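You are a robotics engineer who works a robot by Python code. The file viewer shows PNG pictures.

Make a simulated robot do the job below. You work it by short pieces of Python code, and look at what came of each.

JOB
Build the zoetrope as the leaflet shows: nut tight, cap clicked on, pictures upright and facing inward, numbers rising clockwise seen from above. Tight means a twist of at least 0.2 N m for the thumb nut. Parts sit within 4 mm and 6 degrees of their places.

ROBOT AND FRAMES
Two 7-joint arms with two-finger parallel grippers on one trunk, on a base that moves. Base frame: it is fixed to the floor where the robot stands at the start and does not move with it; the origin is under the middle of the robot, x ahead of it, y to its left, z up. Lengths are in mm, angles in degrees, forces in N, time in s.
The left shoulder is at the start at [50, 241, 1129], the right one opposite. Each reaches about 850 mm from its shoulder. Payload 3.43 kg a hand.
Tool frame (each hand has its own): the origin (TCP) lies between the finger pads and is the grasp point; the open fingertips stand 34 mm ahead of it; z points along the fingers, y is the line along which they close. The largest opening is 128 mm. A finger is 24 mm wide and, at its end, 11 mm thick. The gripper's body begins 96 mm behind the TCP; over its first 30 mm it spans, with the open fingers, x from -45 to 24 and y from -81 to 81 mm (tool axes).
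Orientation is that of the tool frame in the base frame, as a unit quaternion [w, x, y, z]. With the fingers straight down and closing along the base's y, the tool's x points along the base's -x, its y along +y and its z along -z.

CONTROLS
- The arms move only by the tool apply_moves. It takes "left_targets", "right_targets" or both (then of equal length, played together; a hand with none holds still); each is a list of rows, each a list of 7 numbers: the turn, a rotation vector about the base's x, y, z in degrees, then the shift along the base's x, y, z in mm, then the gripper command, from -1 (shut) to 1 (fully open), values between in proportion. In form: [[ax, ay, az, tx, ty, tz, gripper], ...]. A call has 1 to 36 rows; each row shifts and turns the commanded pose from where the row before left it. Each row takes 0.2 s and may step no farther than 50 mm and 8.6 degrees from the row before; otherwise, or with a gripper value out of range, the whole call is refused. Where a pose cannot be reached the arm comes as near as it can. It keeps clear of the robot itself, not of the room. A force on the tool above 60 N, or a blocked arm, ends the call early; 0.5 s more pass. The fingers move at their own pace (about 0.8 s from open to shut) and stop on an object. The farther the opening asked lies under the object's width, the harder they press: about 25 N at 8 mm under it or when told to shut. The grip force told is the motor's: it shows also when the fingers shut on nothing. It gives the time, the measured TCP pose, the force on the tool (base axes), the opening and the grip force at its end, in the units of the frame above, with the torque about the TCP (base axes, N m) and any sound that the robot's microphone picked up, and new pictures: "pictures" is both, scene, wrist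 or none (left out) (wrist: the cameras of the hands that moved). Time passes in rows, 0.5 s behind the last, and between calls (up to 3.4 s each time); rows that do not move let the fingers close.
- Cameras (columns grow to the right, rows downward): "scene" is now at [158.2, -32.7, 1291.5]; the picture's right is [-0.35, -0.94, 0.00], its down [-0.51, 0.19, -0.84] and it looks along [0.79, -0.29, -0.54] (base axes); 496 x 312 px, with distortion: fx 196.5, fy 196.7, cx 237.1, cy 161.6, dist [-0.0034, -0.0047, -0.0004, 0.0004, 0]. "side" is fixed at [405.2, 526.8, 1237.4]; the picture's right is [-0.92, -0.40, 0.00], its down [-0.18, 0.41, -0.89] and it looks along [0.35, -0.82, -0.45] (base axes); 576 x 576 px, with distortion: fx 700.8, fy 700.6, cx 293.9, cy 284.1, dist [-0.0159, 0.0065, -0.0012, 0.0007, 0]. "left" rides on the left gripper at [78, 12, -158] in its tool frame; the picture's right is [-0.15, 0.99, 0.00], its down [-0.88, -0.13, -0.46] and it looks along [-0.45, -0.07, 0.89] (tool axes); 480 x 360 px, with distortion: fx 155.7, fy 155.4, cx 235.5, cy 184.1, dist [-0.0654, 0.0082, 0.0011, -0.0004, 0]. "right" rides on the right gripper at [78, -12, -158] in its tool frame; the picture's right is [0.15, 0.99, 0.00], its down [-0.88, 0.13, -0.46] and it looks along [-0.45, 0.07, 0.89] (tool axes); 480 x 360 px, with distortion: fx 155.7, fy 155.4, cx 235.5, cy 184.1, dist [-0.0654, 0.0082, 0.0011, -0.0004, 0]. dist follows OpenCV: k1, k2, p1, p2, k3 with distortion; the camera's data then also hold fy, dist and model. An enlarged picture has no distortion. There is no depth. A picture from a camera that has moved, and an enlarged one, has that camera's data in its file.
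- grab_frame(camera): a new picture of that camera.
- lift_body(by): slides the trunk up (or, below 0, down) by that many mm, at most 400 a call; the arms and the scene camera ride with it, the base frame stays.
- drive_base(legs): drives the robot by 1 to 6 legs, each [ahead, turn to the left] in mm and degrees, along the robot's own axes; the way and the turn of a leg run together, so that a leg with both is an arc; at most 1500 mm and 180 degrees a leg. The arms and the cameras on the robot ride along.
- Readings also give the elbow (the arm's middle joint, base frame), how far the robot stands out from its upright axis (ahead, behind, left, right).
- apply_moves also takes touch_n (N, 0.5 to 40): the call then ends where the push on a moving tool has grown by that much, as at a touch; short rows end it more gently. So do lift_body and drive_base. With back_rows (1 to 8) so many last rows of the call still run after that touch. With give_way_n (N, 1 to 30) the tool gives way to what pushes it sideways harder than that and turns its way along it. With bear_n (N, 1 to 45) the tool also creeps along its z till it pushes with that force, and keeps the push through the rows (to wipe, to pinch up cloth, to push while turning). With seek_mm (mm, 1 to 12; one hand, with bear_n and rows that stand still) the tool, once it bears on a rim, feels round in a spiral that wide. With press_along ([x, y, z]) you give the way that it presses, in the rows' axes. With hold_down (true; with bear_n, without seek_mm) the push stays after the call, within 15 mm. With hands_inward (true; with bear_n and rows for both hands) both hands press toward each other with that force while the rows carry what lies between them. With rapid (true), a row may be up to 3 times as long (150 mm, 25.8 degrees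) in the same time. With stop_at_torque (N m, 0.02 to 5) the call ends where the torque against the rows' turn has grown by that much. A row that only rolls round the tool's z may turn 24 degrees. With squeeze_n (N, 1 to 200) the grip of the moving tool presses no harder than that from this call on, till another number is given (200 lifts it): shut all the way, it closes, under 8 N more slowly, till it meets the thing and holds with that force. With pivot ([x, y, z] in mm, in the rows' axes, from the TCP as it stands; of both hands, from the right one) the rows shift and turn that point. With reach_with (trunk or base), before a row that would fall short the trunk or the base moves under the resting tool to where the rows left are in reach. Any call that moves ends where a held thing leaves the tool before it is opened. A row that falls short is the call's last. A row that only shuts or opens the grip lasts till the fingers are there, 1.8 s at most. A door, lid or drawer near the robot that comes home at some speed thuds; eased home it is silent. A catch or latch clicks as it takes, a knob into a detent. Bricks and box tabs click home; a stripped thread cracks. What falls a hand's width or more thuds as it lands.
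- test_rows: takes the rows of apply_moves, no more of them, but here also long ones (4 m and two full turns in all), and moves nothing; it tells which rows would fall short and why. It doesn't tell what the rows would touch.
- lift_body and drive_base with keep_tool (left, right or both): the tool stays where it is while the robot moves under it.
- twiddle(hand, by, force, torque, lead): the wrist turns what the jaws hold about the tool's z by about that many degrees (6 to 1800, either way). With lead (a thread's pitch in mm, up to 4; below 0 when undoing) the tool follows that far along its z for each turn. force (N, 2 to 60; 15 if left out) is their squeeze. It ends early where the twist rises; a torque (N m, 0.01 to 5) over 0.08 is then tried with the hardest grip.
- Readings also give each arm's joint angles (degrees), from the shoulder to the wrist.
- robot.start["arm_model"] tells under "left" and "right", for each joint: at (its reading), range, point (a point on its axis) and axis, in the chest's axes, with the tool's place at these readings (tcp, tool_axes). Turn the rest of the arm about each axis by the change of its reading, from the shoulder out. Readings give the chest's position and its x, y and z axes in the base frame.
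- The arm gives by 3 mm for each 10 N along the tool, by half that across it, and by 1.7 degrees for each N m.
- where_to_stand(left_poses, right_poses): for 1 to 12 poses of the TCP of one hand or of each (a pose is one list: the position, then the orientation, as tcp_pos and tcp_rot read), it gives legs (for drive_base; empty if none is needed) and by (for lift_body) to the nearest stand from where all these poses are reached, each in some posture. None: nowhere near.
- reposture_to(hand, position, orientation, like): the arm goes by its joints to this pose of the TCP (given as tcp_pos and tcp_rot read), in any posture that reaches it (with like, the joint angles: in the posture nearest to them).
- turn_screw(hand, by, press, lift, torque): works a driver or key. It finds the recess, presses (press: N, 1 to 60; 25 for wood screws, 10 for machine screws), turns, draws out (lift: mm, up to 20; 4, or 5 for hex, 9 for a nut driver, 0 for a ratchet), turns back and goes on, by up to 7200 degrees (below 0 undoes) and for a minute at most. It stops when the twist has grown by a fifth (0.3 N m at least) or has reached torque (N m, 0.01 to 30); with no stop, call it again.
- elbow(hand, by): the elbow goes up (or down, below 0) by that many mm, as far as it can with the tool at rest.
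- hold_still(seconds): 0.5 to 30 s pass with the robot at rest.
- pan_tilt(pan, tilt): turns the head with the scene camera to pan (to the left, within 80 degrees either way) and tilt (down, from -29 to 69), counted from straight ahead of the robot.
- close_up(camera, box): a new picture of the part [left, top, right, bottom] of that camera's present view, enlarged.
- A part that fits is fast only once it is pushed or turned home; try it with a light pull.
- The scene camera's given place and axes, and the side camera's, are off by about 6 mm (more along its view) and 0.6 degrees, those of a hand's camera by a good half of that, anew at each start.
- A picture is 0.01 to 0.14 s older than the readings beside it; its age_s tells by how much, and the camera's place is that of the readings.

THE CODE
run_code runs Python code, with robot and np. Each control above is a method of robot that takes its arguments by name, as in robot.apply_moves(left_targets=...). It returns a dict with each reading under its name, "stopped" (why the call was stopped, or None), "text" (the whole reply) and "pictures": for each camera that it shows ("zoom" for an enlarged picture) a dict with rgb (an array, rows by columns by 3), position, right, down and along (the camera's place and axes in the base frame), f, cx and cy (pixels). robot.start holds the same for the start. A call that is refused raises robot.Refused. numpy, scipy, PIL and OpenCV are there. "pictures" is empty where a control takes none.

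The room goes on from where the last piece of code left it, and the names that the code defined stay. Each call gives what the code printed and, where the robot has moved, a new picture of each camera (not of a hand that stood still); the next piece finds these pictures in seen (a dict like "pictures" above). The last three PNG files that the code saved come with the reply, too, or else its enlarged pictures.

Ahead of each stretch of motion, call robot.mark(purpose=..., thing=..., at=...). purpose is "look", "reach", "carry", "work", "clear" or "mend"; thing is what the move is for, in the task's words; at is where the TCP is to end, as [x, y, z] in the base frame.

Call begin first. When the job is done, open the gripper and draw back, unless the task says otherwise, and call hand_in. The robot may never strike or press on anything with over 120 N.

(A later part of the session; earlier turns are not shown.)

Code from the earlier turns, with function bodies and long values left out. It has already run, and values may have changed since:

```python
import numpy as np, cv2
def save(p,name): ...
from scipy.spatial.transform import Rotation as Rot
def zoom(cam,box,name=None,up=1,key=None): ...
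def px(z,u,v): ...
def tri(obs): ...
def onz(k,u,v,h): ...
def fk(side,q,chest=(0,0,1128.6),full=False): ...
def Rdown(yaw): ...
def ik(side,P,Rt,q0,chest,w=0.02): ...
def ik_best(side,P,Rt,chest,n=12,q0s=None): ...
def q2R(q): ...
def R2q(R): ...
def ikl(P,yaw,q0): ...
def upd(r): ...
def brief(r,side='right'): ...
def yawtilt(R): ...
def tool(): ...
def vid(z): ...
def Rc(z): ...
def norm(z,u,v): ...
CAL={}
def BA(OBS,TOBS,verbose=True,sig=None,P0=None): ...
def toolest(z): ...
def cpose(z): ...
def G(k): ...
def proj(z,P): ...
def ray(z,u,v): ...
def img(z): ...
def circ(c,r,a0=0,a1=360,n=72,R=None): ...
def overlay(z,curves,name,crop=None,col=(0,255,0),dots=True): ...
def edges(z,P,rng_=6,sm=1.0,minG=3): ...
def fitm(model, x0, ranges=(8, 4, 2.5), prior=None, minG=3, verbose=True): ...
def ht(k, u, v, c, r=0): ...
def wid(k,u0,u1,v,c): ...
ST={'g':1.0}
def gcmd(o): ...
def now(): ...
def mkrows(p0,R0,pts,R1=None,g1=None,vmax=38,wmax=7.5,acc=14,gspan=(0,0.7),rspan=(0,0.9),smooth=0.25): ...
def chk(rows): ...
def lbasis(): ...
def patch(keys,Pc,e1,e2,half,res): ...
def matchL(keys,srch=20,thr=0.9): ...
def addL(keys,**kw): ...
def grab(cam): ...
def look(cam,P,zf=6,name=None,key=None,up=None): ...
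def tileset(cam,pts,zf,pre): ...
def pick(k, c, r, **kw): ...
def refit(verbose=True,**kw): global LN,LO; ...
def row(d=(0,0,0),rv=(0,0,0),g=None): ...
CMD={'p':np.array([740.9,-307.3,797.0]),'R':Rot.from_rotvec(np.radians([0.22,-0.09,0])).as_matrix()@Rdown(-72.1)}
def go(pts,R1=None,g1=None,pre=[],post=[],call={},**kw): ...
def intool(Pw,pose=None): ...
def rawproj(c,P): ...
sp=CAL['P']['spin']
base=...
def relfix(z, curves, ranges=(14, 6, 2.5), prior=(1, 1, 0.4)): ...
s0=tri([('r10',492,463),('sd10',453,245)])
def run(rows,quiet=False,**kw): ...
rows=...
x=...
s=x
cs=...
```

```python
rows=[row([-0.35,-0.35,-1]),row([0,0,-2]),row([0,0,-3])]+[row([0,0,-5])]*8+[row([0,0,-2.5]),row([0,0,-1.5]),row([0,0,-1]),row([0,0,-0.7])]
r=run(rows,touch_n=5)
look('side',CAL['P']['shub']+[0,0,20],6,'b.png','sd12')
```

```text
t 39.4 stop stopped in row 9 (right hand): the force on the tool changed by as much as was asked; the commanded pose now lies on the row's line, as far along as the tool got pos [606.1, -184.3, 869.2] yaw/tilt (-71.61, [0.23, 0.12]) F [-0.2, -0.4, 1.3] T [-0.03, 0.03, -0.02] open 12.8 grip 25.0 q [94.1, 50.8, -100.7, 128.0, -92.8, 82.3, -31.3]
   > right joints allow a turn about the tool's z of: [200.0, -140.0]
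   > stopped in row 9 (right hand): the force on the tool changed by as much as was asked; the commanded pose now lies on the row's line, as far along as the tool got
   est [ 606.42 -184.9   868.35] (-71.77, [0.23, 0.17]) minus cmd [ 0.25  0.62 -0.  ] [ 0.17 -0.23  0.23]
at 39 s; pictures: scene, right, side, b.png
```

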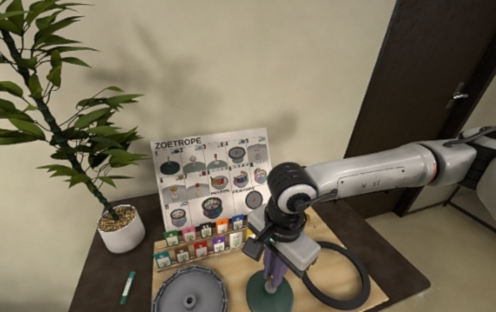

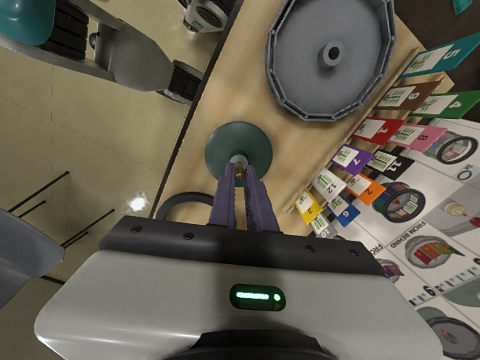

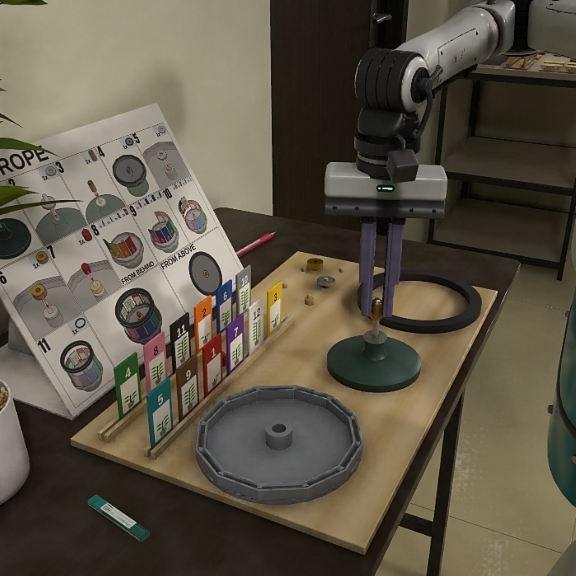

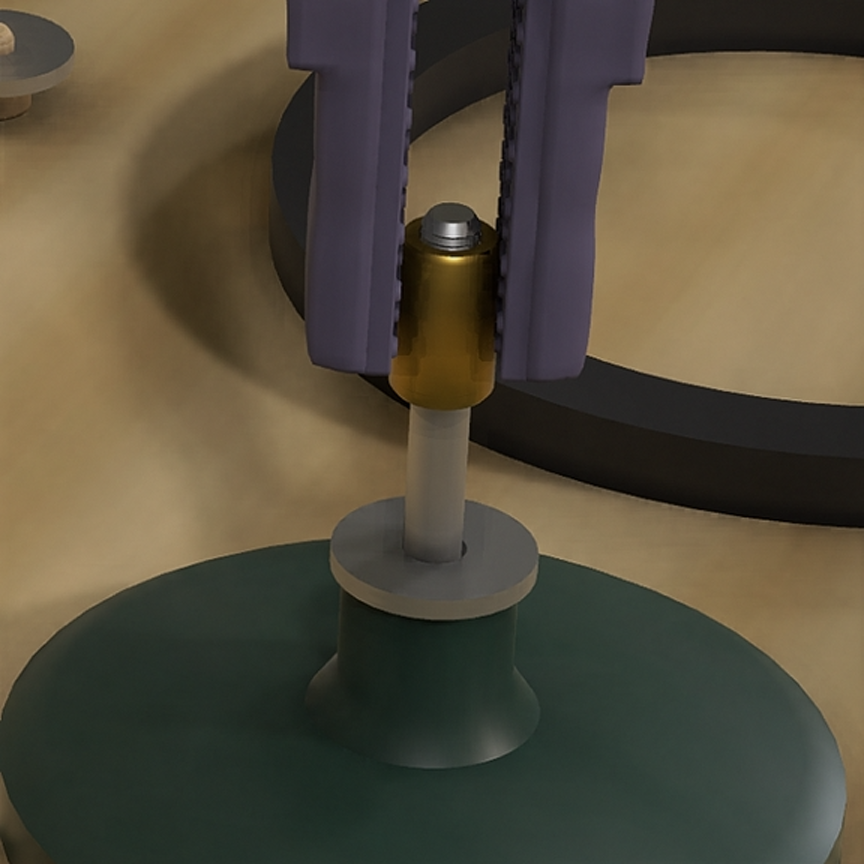

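```python
look('right',sp,6,None,'r12')
x=fitm(lambda x:[('r12',circ([x[0],x[1],sp[2]],x[2]))],[sp[0],sp[1],3],ranges=(8,3,2))
relfix('r12',[circ(sp,x[2])],prior=(1,1,0.1))
s=ST['p']+ST['R']@[0.8,0.1,18.5]
x=fitm(lambda x:[('r12',circ(x[:3],6.1)),('sd12',circ(x[:3],6.1))],s,ranges=(4,2),minG=1.5)
s=x;print(intool(s),sp-s)
cs=[circ(s,6,n=30),circ(s,4.4,n=24),circ(s-[0,0,22],7,n=30),circ(sp,3,n=24),circ(sp-[0,0,27],4,n=24)]
overlay('r12',cs,'a.png',(sp,130));overlay('sd12',cs,'b.png',(sp-[0,0,14],150))
```

```text
fit [ 606.37 -184.63    3.06] n [66] med 0.56
fit [-0.55  0.03 -0.  ] n [68] med 0.53
pose [ 605.87 -184.87  868.35] minus cmd [-0.3   0.65 -0.  ]
fit [ 605.71 -183.95  849.97] n [56, 56] med 0.32
[ 0.90142917  0.05596247 18.38281278] [ 0.1078213  -0.6566421   3.12822073]
at 39 s; pictures: a.png, b.png
```

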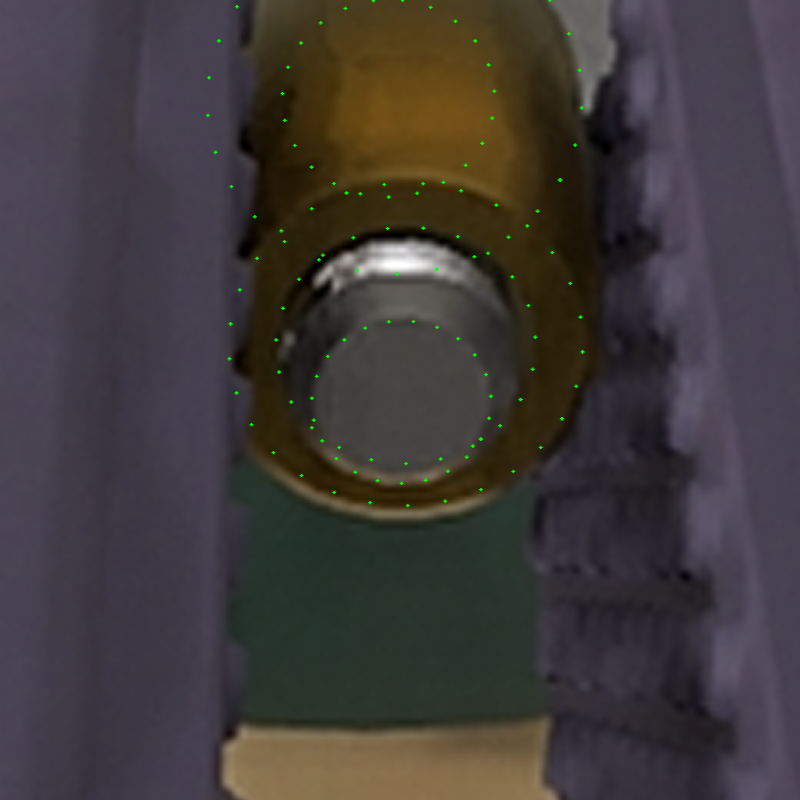

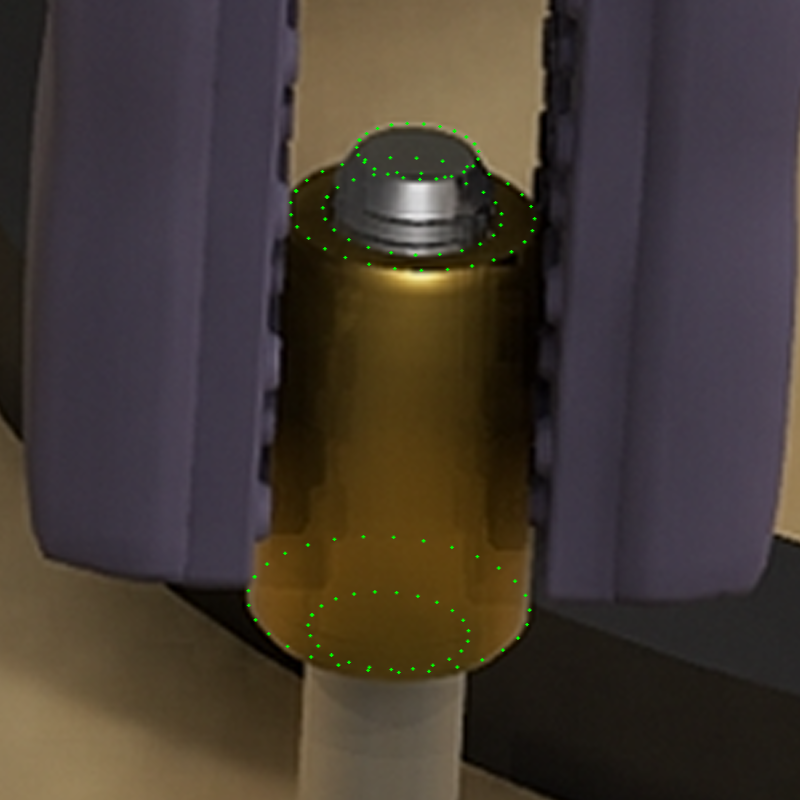

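```python
rows=[row([0.3,-0.5,0.3]),row([0,0,-1.5]),row([0,0,-2.5])]+[row([0,0,-5])]*3+[row([0,0,-3]),row([0,0,-2]),row([0,0,-1.2]),row([0,0,-1])]
r=run(rows,touch_n=5)
look('side',CAL['P']['shub']+[0,0,20],6,'b.png','sd13')
```

```text
t 41.7 stop None pos [605.9, -185.7, 844.4] yaw/tilt (-71.61, [0.23, 0.12]) F [0.2, -0.2, -0.3] T [0.01, 0.0, -0.03] open 12.8 grip 24.3 q [91.0, 50.6, -102.5, 127.4, -96.9, 80.1, -31.1]
   > right joints allow a turn about the tool's z of: [200.0, -140.0]
   est [ 605.47 -184.98  844.34] (-71.73, [0.24, 0.19]) minus cmd [-1.    1.05  1.88] [ 0.19 -0.24  0.27]
at 42 s; pictures: scene, right, side, b.png
```

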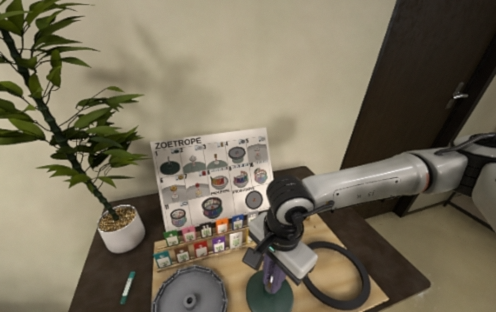

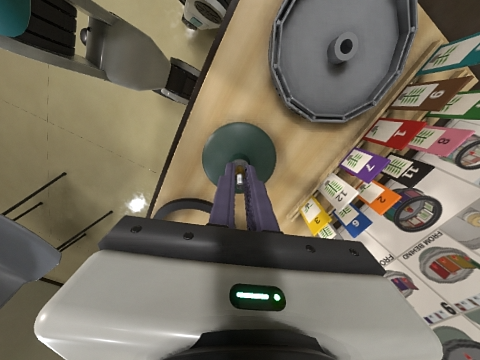

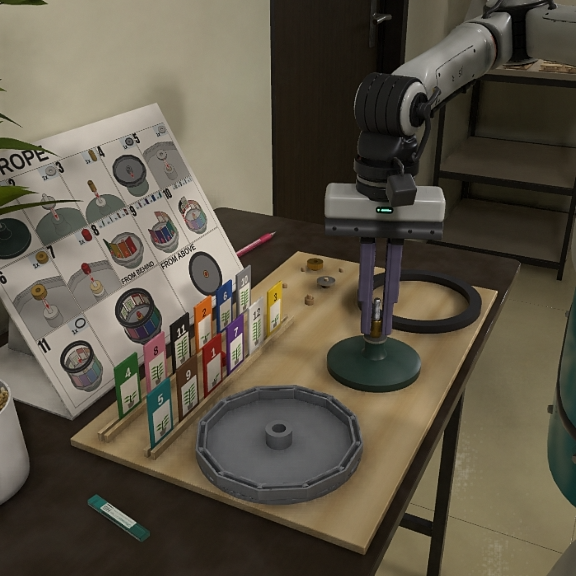

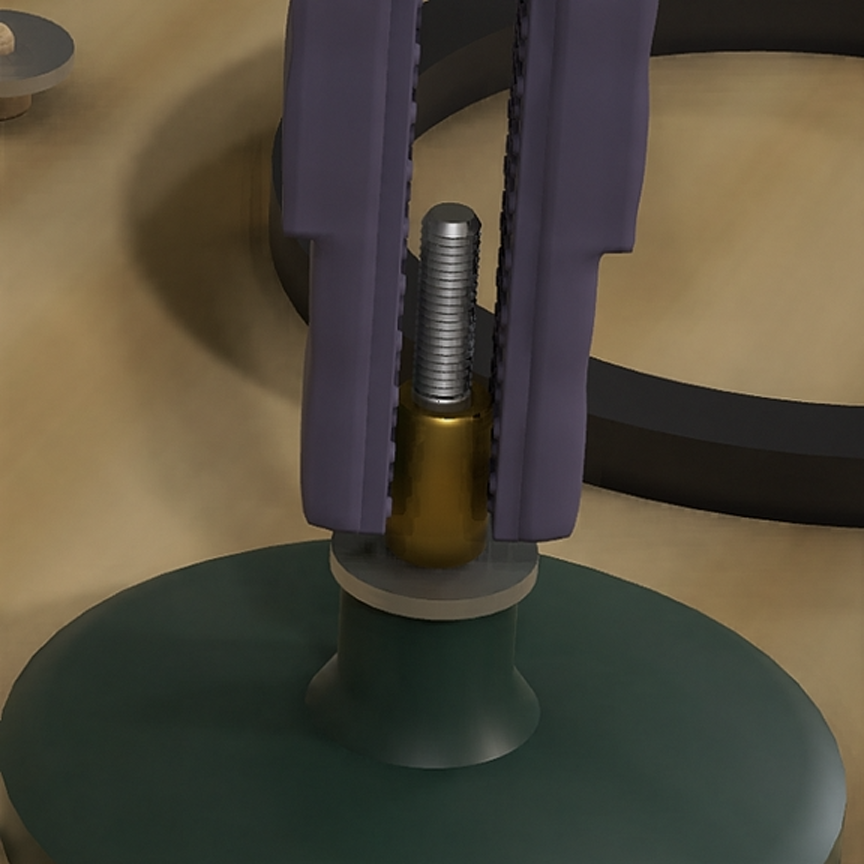

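```python
CMD['p']=np.array([605.8,-185.2,844.3]);CMD['R']=ST['R']
h=CAL['P']['hub']
robot.mark(purpose='clear',thing='brass sleeve',at=[606,-185,900])
r=run([row(g=gcmd(26))],quiet=True)
robot.mark(purpose='reach',thing='drum, by its hub',at=[float(h[0]),float(h[1]),800])
p=CMD['p']
r=go([p+[0,0,72],[h[0]-5,h[1]-22,895],[h[0],h[1],855],[h[0],h[1],822]],Rdown(-68),gcmd(44),gspan=(0.3,0.8),acc=9,smooth=0.2)
look('right',h,6,None,'r14');look('right',h,2,'a.png','r14w');look('side',h,6,'b.png','sd14');look('side',CAL['P']['shub']+[0,0,20],6,'c.png','sd14b')
x=fitm(lambda x:[('r14',circ([x[0],x[1],h[2]],r_)) for r_ in(7.3,14)],h[:2],ranges=(14,5,2));print(x-ST['p'][:2])
```

```text
t 45.4 stop None pos [650.3, -0.2, 821.7] yaw/tilt (-67.98, [-0.03, 0.16]) F [0.8, -0.1, -0.3] T [-0.01, -0.01, 0.02] open 43.6 grip 0.0 q [87.8, 12.8, -101.2, 99.3, -93.9, 78.8, -25.1]
   > right joints allow a turn about the tool's z of: [200.0, -140.0]
   est [649.9    0.08 820.67] (-67.96, [-0.03, 0.1]) minus cmd [ 0.25 -0.28 -1.33] [0.1  0.03 0.04]
fit [650.41   0.33] n [72, 66] med 0.5
[0.51318294 0.24781078]
at 45 s; pictures: scene, right, side, a.png, b.png, c.png
```

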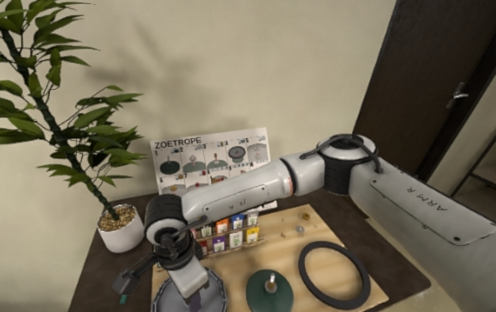

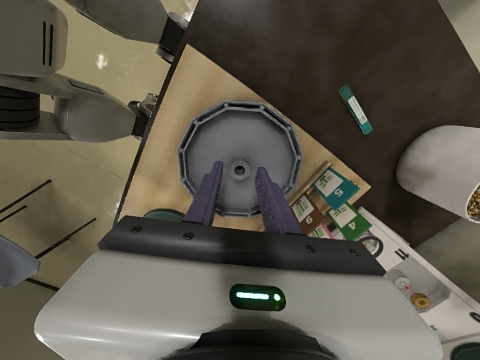

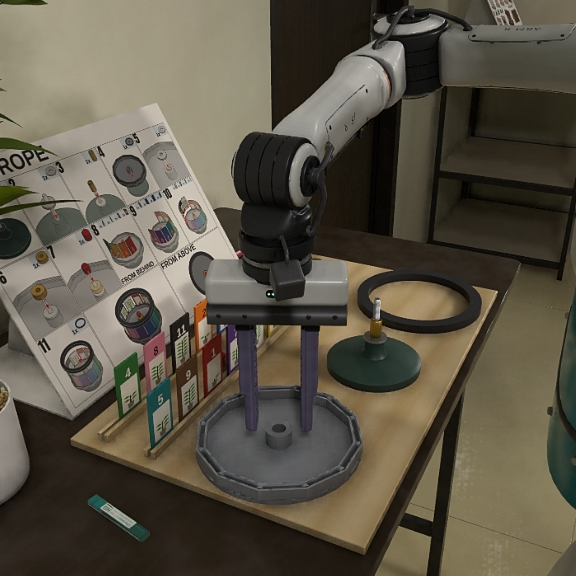

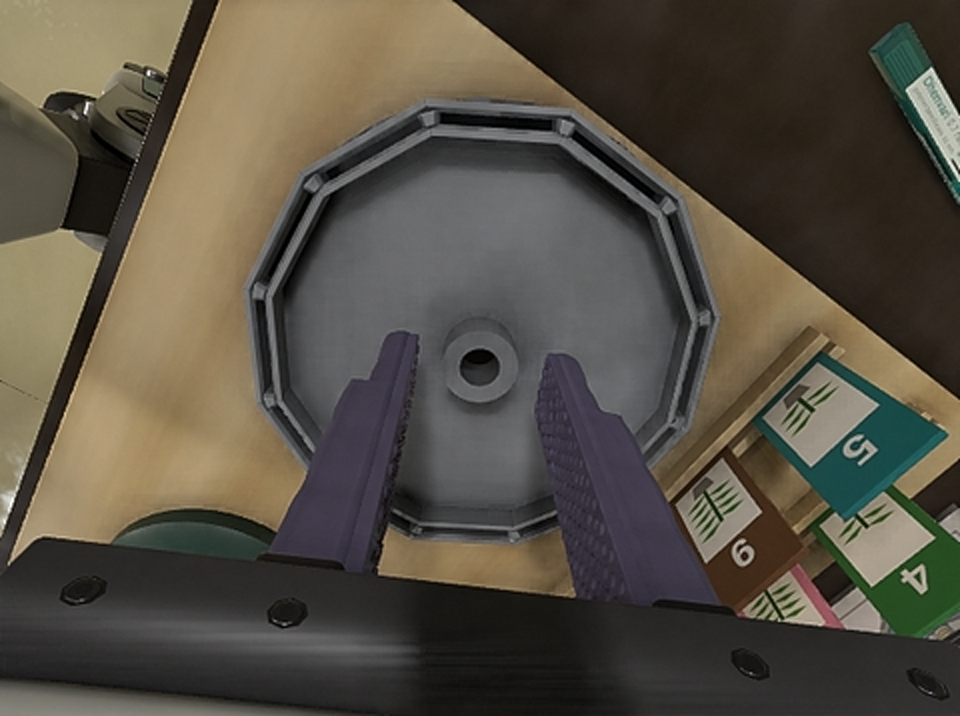

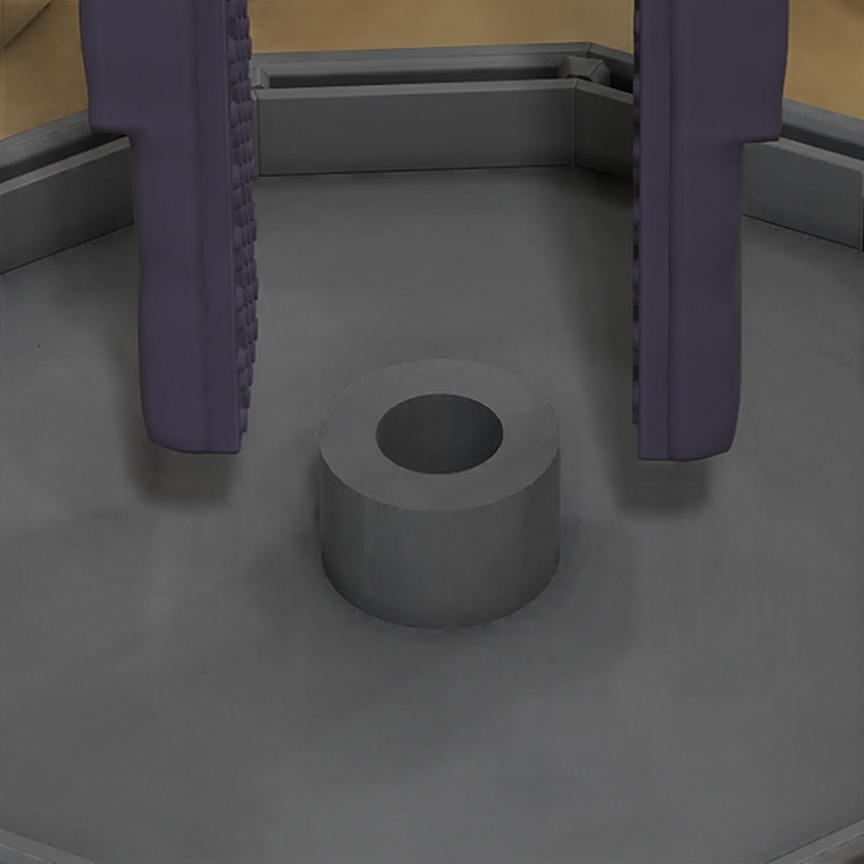

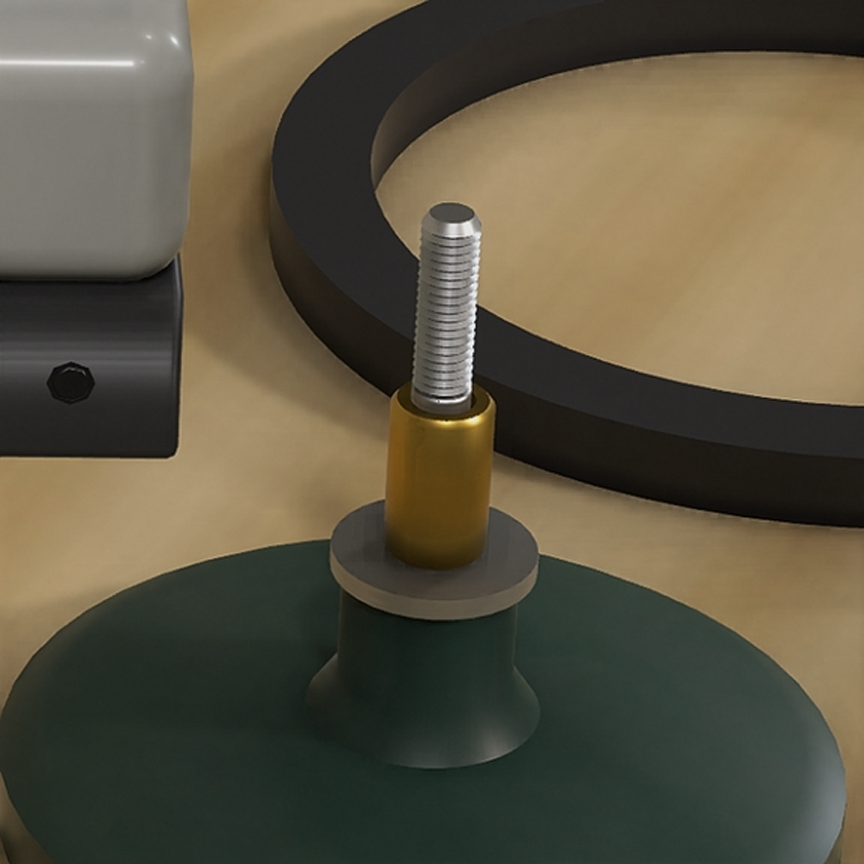

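```python
relfix('r14',[circ(h,7.3),circ(h,14)],ranges=(8,3,2),prior=(1,1,0.5))
print(tri([('sd_drum',333,631),('r14w',427,100)]),tri([('sd_drum',556,622),('r14w',306,168)]),tri([('sd_drum',333,631),('r14w',572,110)]),tri([('sd_drum',556,622),('r14w',427,100)]))
p,R=ST['p'],ST['R']
c=h+R[:,0]*76+[0,0,-4]
look('right',c,6,'a.png','r14r');look('side',c,6,'b.png','sd14r');look('right',h+R[:,1]*76+[0,0,-4],6,'c.png','r14r2')
```

```text
fit [-0.59 -0.2  -0.7 ] n [72, 66] med 0.48
pose [649.31  -0.12 819.97] minus cmd [-0.35 -0.47 -2.03]
(array([611. ,  77.2, 781.1]), [22.3, 22.3]) (array([581.6,  39.8, 767.7]), [19.2, 19.2]) (array([631.2,  85.9, 776.9]), [0.3, 0.3]) (array([591.1,  65.6, 777.1]), [0.5, 0.5])
at 45 s; pictures: a.png, b.png, c.png
```

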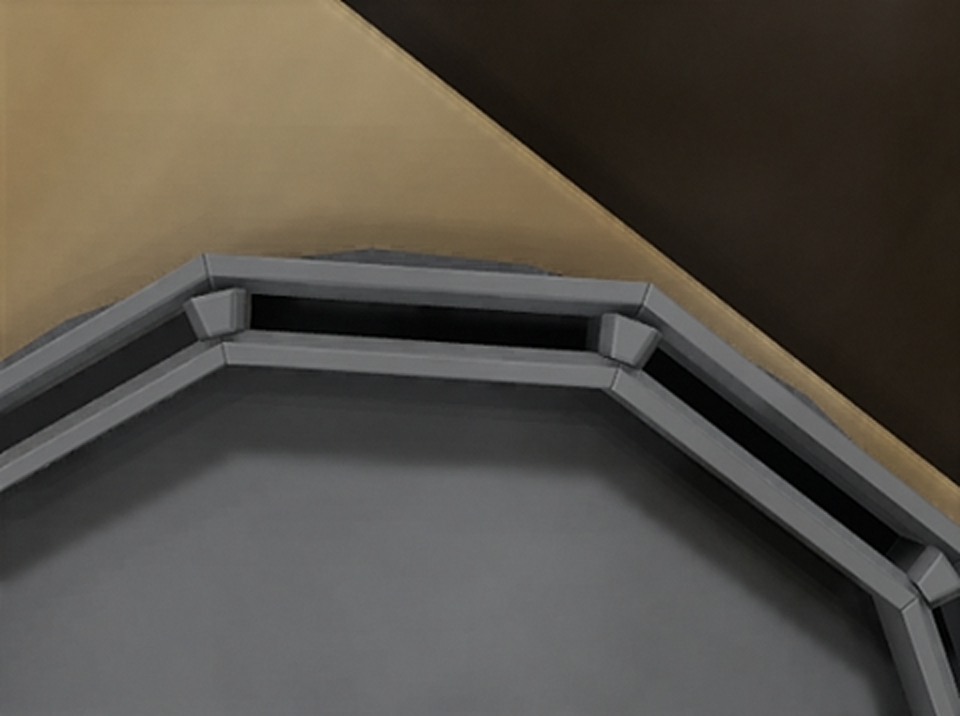

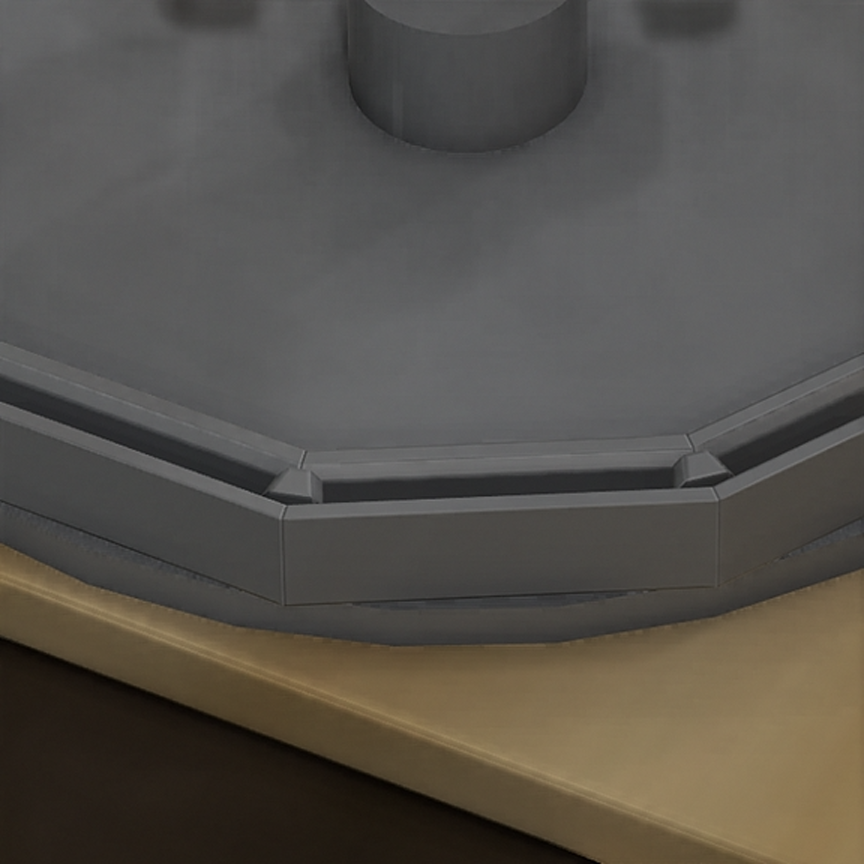

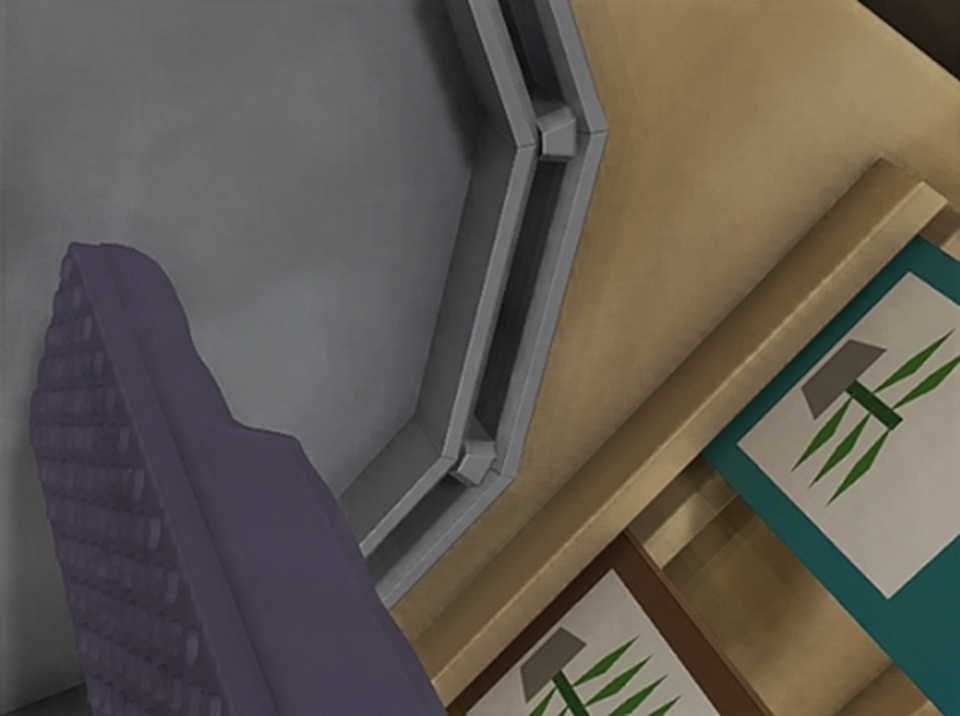

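```python
def pol(Pq,c): d=np.array(Pq)-c;return np.hypot(*d[:2]).round(2),np.degrees(np.arctan2(d[1],d[0])).round(2),d[2].round(2)
for a,b in[((205,253),(719,501)),((650,283),(282,520)),((224,364),(689,435)),((611,389),(305,451))]:
    t=tri([('r14r',*a),('sd14r',*b)]);print(t,pol(t[0],h))
n=np.array([np.cos(np.radians(117)),np.sin(np.radians(117)),0]);tt=np.array([-n[1],n[0],0])
for nm,(u,v),zz in[('out',(420,267),776.6),('slot out',(420,303),775.2),('slot in',(420,339),775.2),('in',(420,376),776.6),('end1',(251,312),775.2),('end2',(587,333),775.2)]:
    q=onz('r14r',u,v,zz)-h;print(nm,(q@n).round(2),(q@tt).round(2))
print('floor',ht('sd14',440,630,h,14), 'wall bottom',ht('sd14r',282,606,tri([('r14r',650,283),('sd14r',282,520)])[0]))
p=ST['p'];d=h-p;print(d)
rows=[row([d[0]*0.7,d[1]*0.7,-4]),row([d[0]*0.3,d[1]*0.3,-8.5]),row([0,0,-6]),row([0,0,-2]),row(g=-1)]
r=run(rows)
look('right',h,6,'a.png','r15');look('side',h,6,'b.png','sd15')
```

```text
(array([590.8,  65.7, 775.2]), [0.1, 0.1]) (np.float64(87.94), np.float64(132.01), np.float64(-5.32))
(array([631.3,  86.3, 775.1]), [0.1, 0.1]) (np.float64(87.88), np.float64(102.06), np.float64(-5.42))
(array([597.4,  57.8, 775.2]), [0.0, 0.0]) (np.float64(77.65), np.float64(132.29), np.float64(-5.32))
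(array([633.5,  76.3, 775.2]), [0.0, 0.0]) (np.float64(77.64), np.float64(102.01), np.float64(-5.32))
out 84.96 0.87
slot out 81.76 0.54
slot in 78.47 0.26
in 75.06 0.03
end1 79.91 17.83
end2 80.04 -16.9
floor 763.4 wall bottom 763.3
[  0.34751677   0.47379744 -39.45844534]
t 47.3 stop None pos [649.0, -0.7, 799.6] yaw/tilt (-67.83, [-0.03, 0.16]) F [0.1, 0.4, 0.0] T [0.02, -0.04, 0.0] open 27.6 grip 25.5 q [85.8, 12.7, -102.8, 98.4, -96.1, 77.0, -25.3]
   > right joints allow a turn about the tool's z of: [200.0, -140.0]
   est [649.03  -1.26 800.16] (-67.92, [0.01, 0.21]) minus cmd [-0.97 -2.09 -1.34] [ 0.21 -0.01  0.08]
at 47 s; pictures: scene, right, side, a.png, b.png
```

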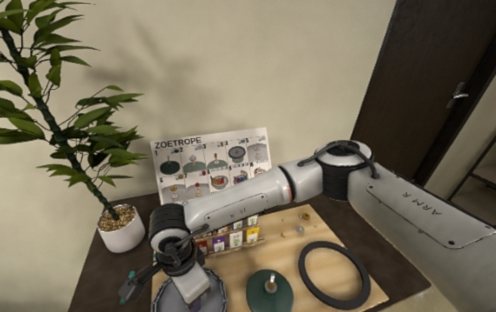

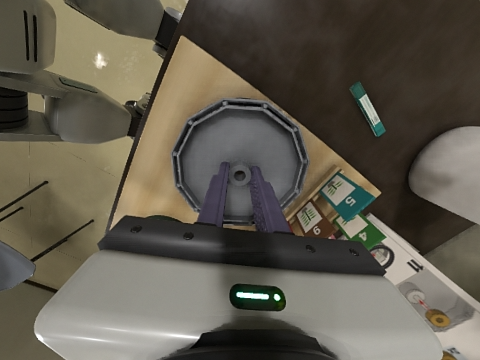

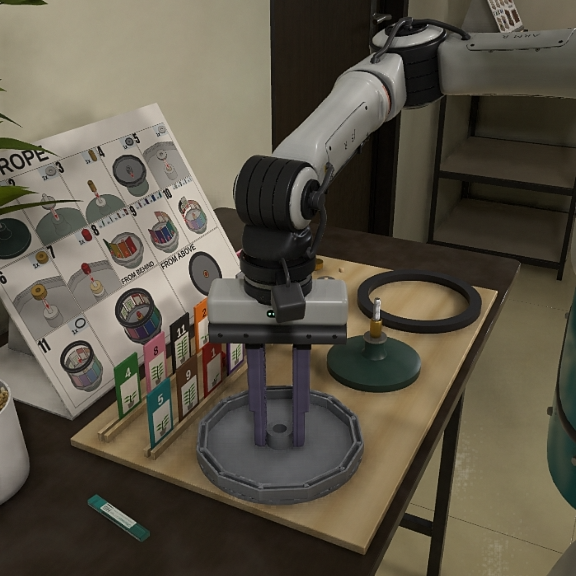

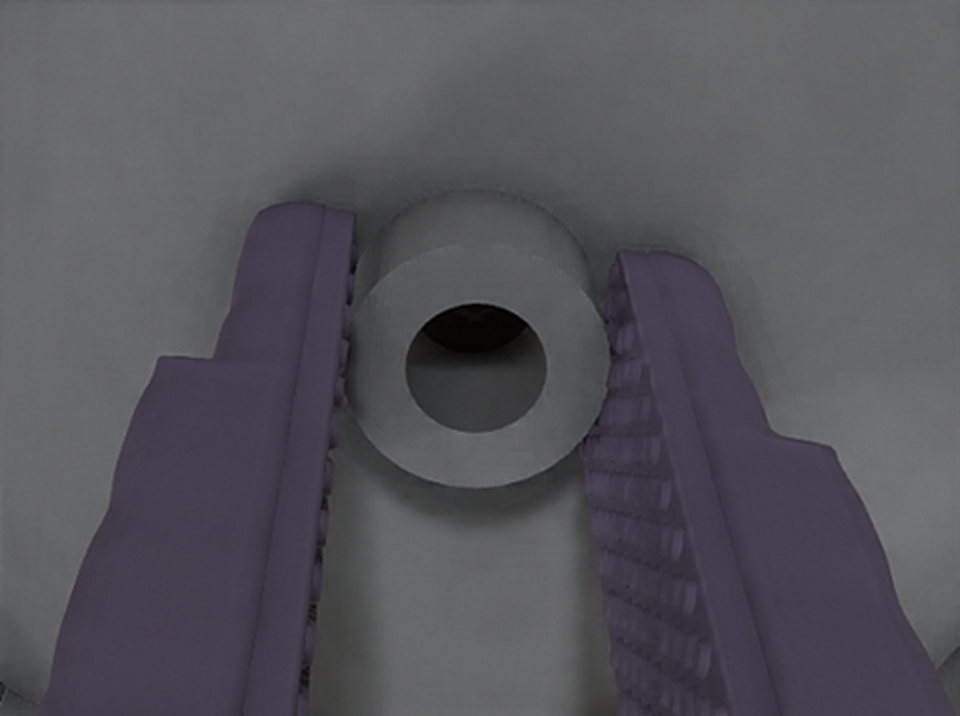

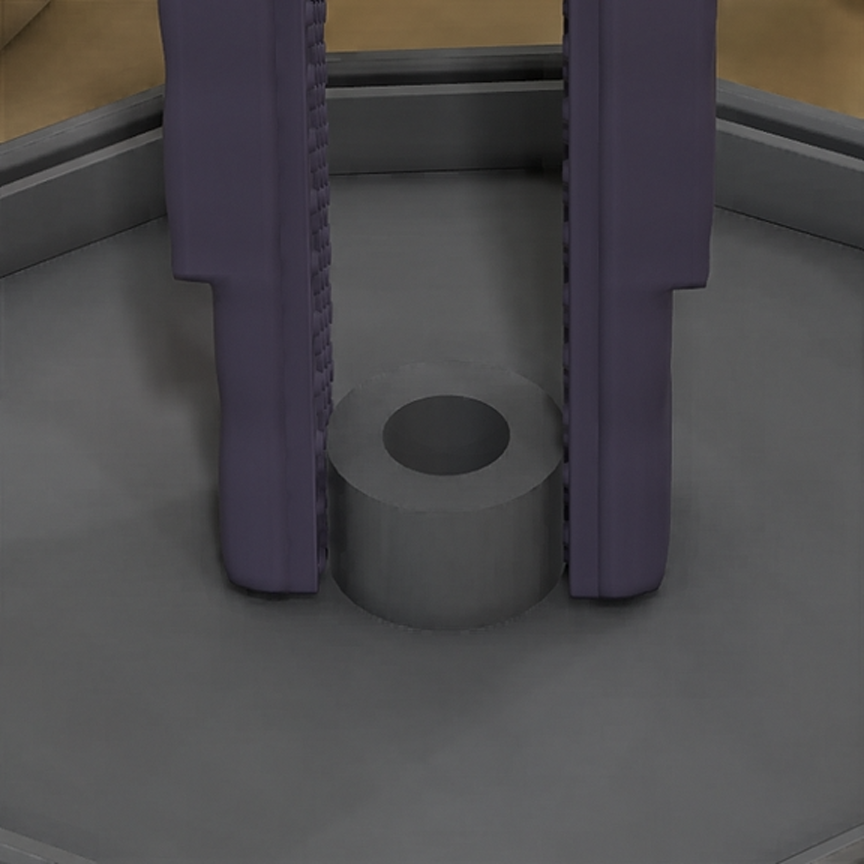

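```python
x=fitm(lambda x:[(k,circ(x[:3],7.3)) for k in['r15','sd15']],tri([('r15',476,367),('sd15',447,435)])[0],ranges=(4,2));held=intool(x);print(held)
CMD['p']=ST['p']+[0,0.3,0];CMD['R']=ST['R']
held=np.array([held[0],0,held[2]])
tgt=sp+[0,0,22+5]-Rdown(-80)@held
robot.mark(purpose='carry',thing='drum, onto the sleeve',at=[float(tgt[0]),float(tgt[1]),844])
p=CMD['p']
slow=[row([0,0,-3]),row([0,0,-1.5]),row([0,0,-0.5])]
r=go([p+[0,0,112],[tgt[0],tgt[1],922],tgt+[0,0,5]],Rdown(-80),acc=8,vmax=32,rspan=(0.3,0.9),post=slow)
look('right',sp,6,'a.png','r16');look('side',sp+[0,0,10],6,'b.png','sd16');look('side',sp,2.5,'c.png','sd16w')
```

```text
fit [648.78   0.19 780.47] n [54, 72] med 0.66
[ 1.36592602  0.27702385 19.69418107]
t 51.1 stop None pos [606.7, -184.6, 900.7] yaw/tilt (-80.34, [-0.19, -0.59]) F [-0.1, -0.3, -2.0] T [-0.05, 0.01, 0.04] open 27.6 grip 25.5 q [96.5, 50.5, -97.2, 127.5, -87.9, 86.3, -23.1]
   > right joints allow a turn about the tool's z of: [190.0, -140.0]
   est [ 606.39 -185.31  900.97] (-80.37, [-0.25, -0.54]) minus cmd [0.34 0.64 1.18] [-0.54  0.25 -0.37]
at 51 s; pictures: scene, right, side, a.png, b.png, c.png
```

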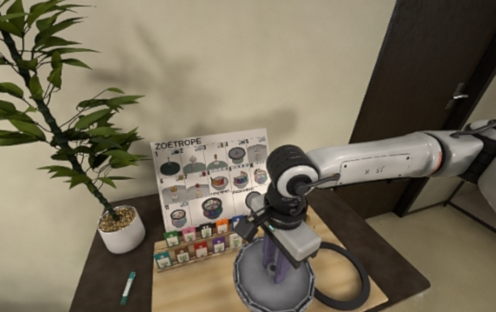

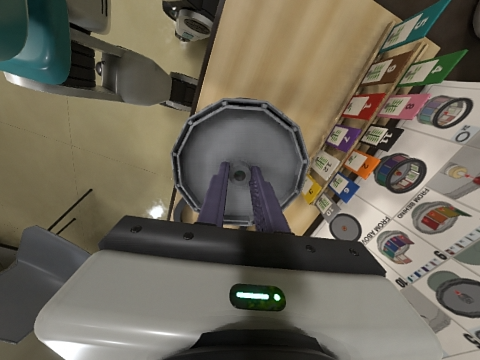

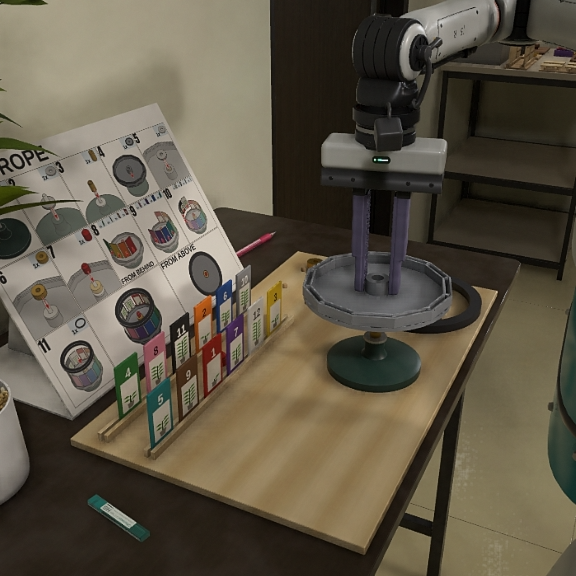

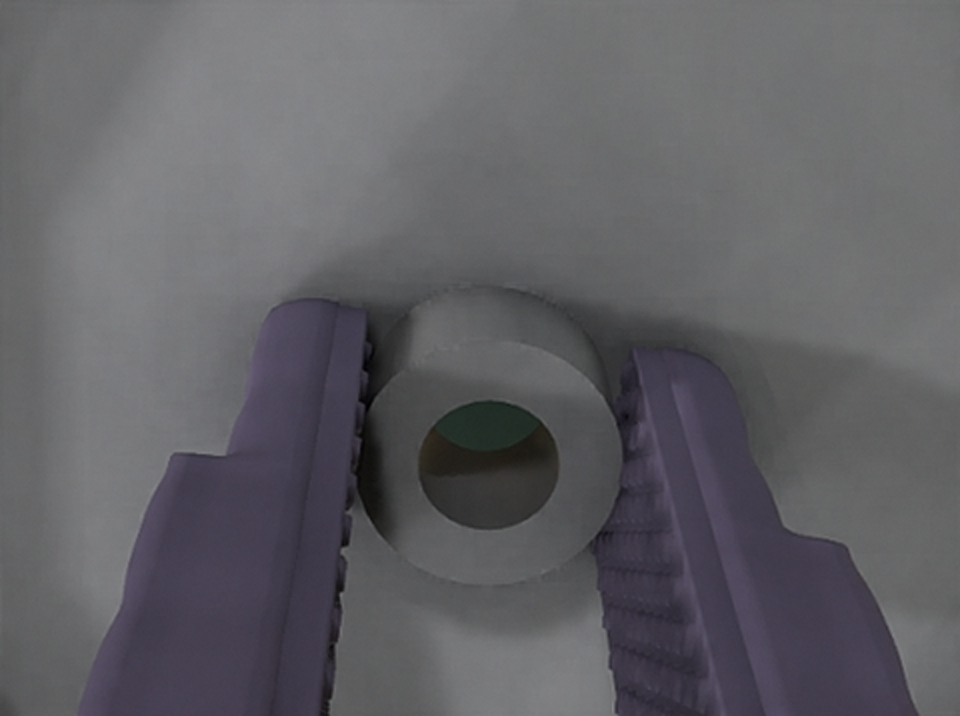

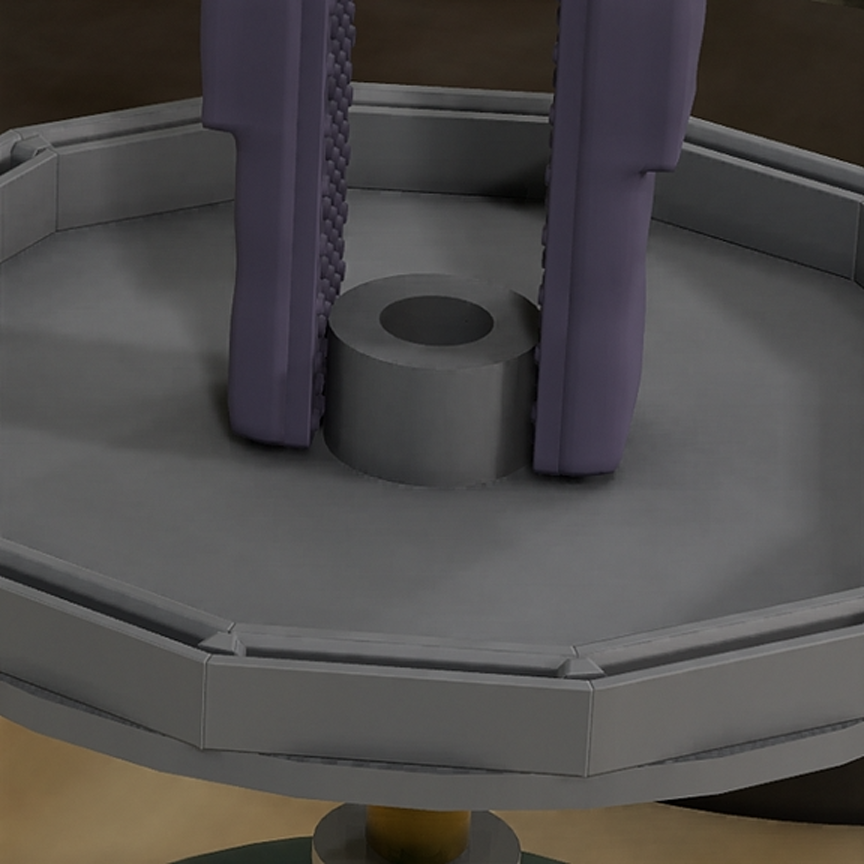

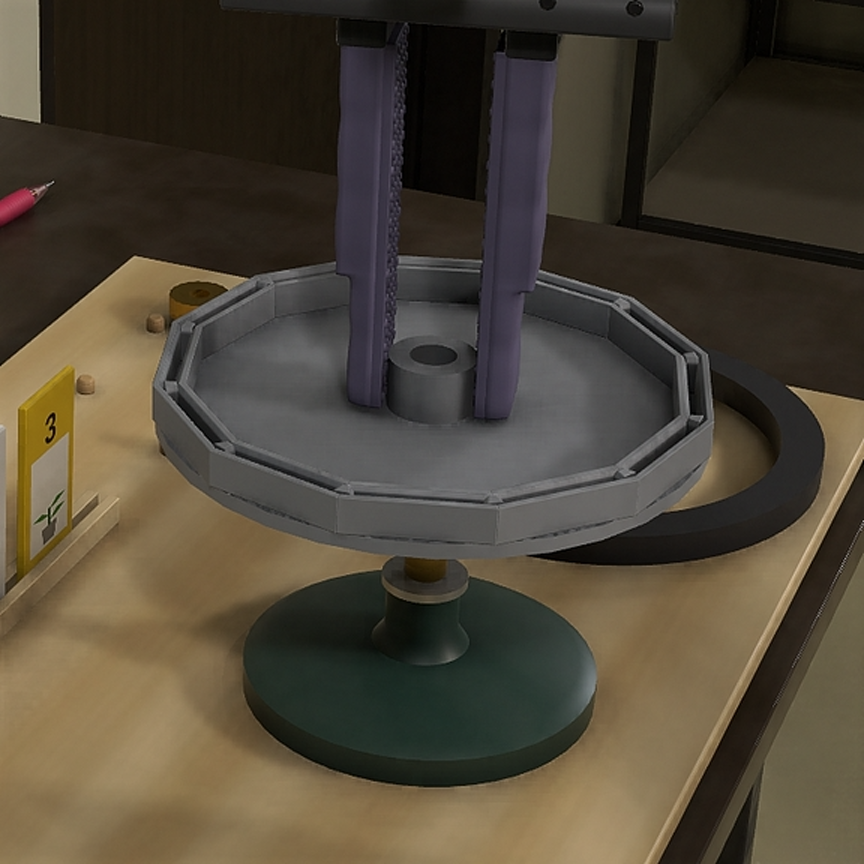

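```python
x=fitm(lambda x:[(k,circ(x[:3],7.3)) for k in['r16','sd16']],tri([('r16',488,465),('sd16',436,320)])[0],ranges=(4,2));print(intool(x),sp-x)
d=sp-x
def tiltfix(R,f=1.0):
    z=R[:,2];return np.degrees(np.cross(z,[0,0,-1.]))*f
rv=tiltfix(ST['R'],0.7);print(rv)
rows=[row([d[0],d[1],-3],rv)]+[row([0,0,-6])]*4+[row([0,0,-2.8]),row([0,0,-1])]
r=run(rows,touch_n=4)
look('right',sp,6,'a.png','r17');look('side',sp+[0,0,-10],6,'b.png','sd17')
```

```text
fit [ 606.98 -184.3   880.47] n [21, 72] med 0.7
[ 1.06817132  0.8667689  20.48542589] [ -1.16332822  -0.29893449 -27.37272971]
[ 0.37828228 -0.17406186  0.        ]
t 53.2 stop None pos [607.6, -185.2, 870.0] yaw/tilt (-80.43, [-0.16, -0.01]) F [-0.4, -0.3, -1.8] T [-0.06, 0.02, 0.01] open 27.6 grip 25.2 q [92.6, 50.7, -99.5, 127.6, -93.2, 83.2, -22.9]
   > right joints allow a turn about the tool's z of: [190.0, -150.0]
   est [ 606.2  -185.54  869.66] (-80.34, [-0.07, 0.05]) minus cmd [1.3  0.71 0.67] [-0.33  0.24 -0.34]
at 53 s; pictures: scene, right, side, a.png, b.png
```

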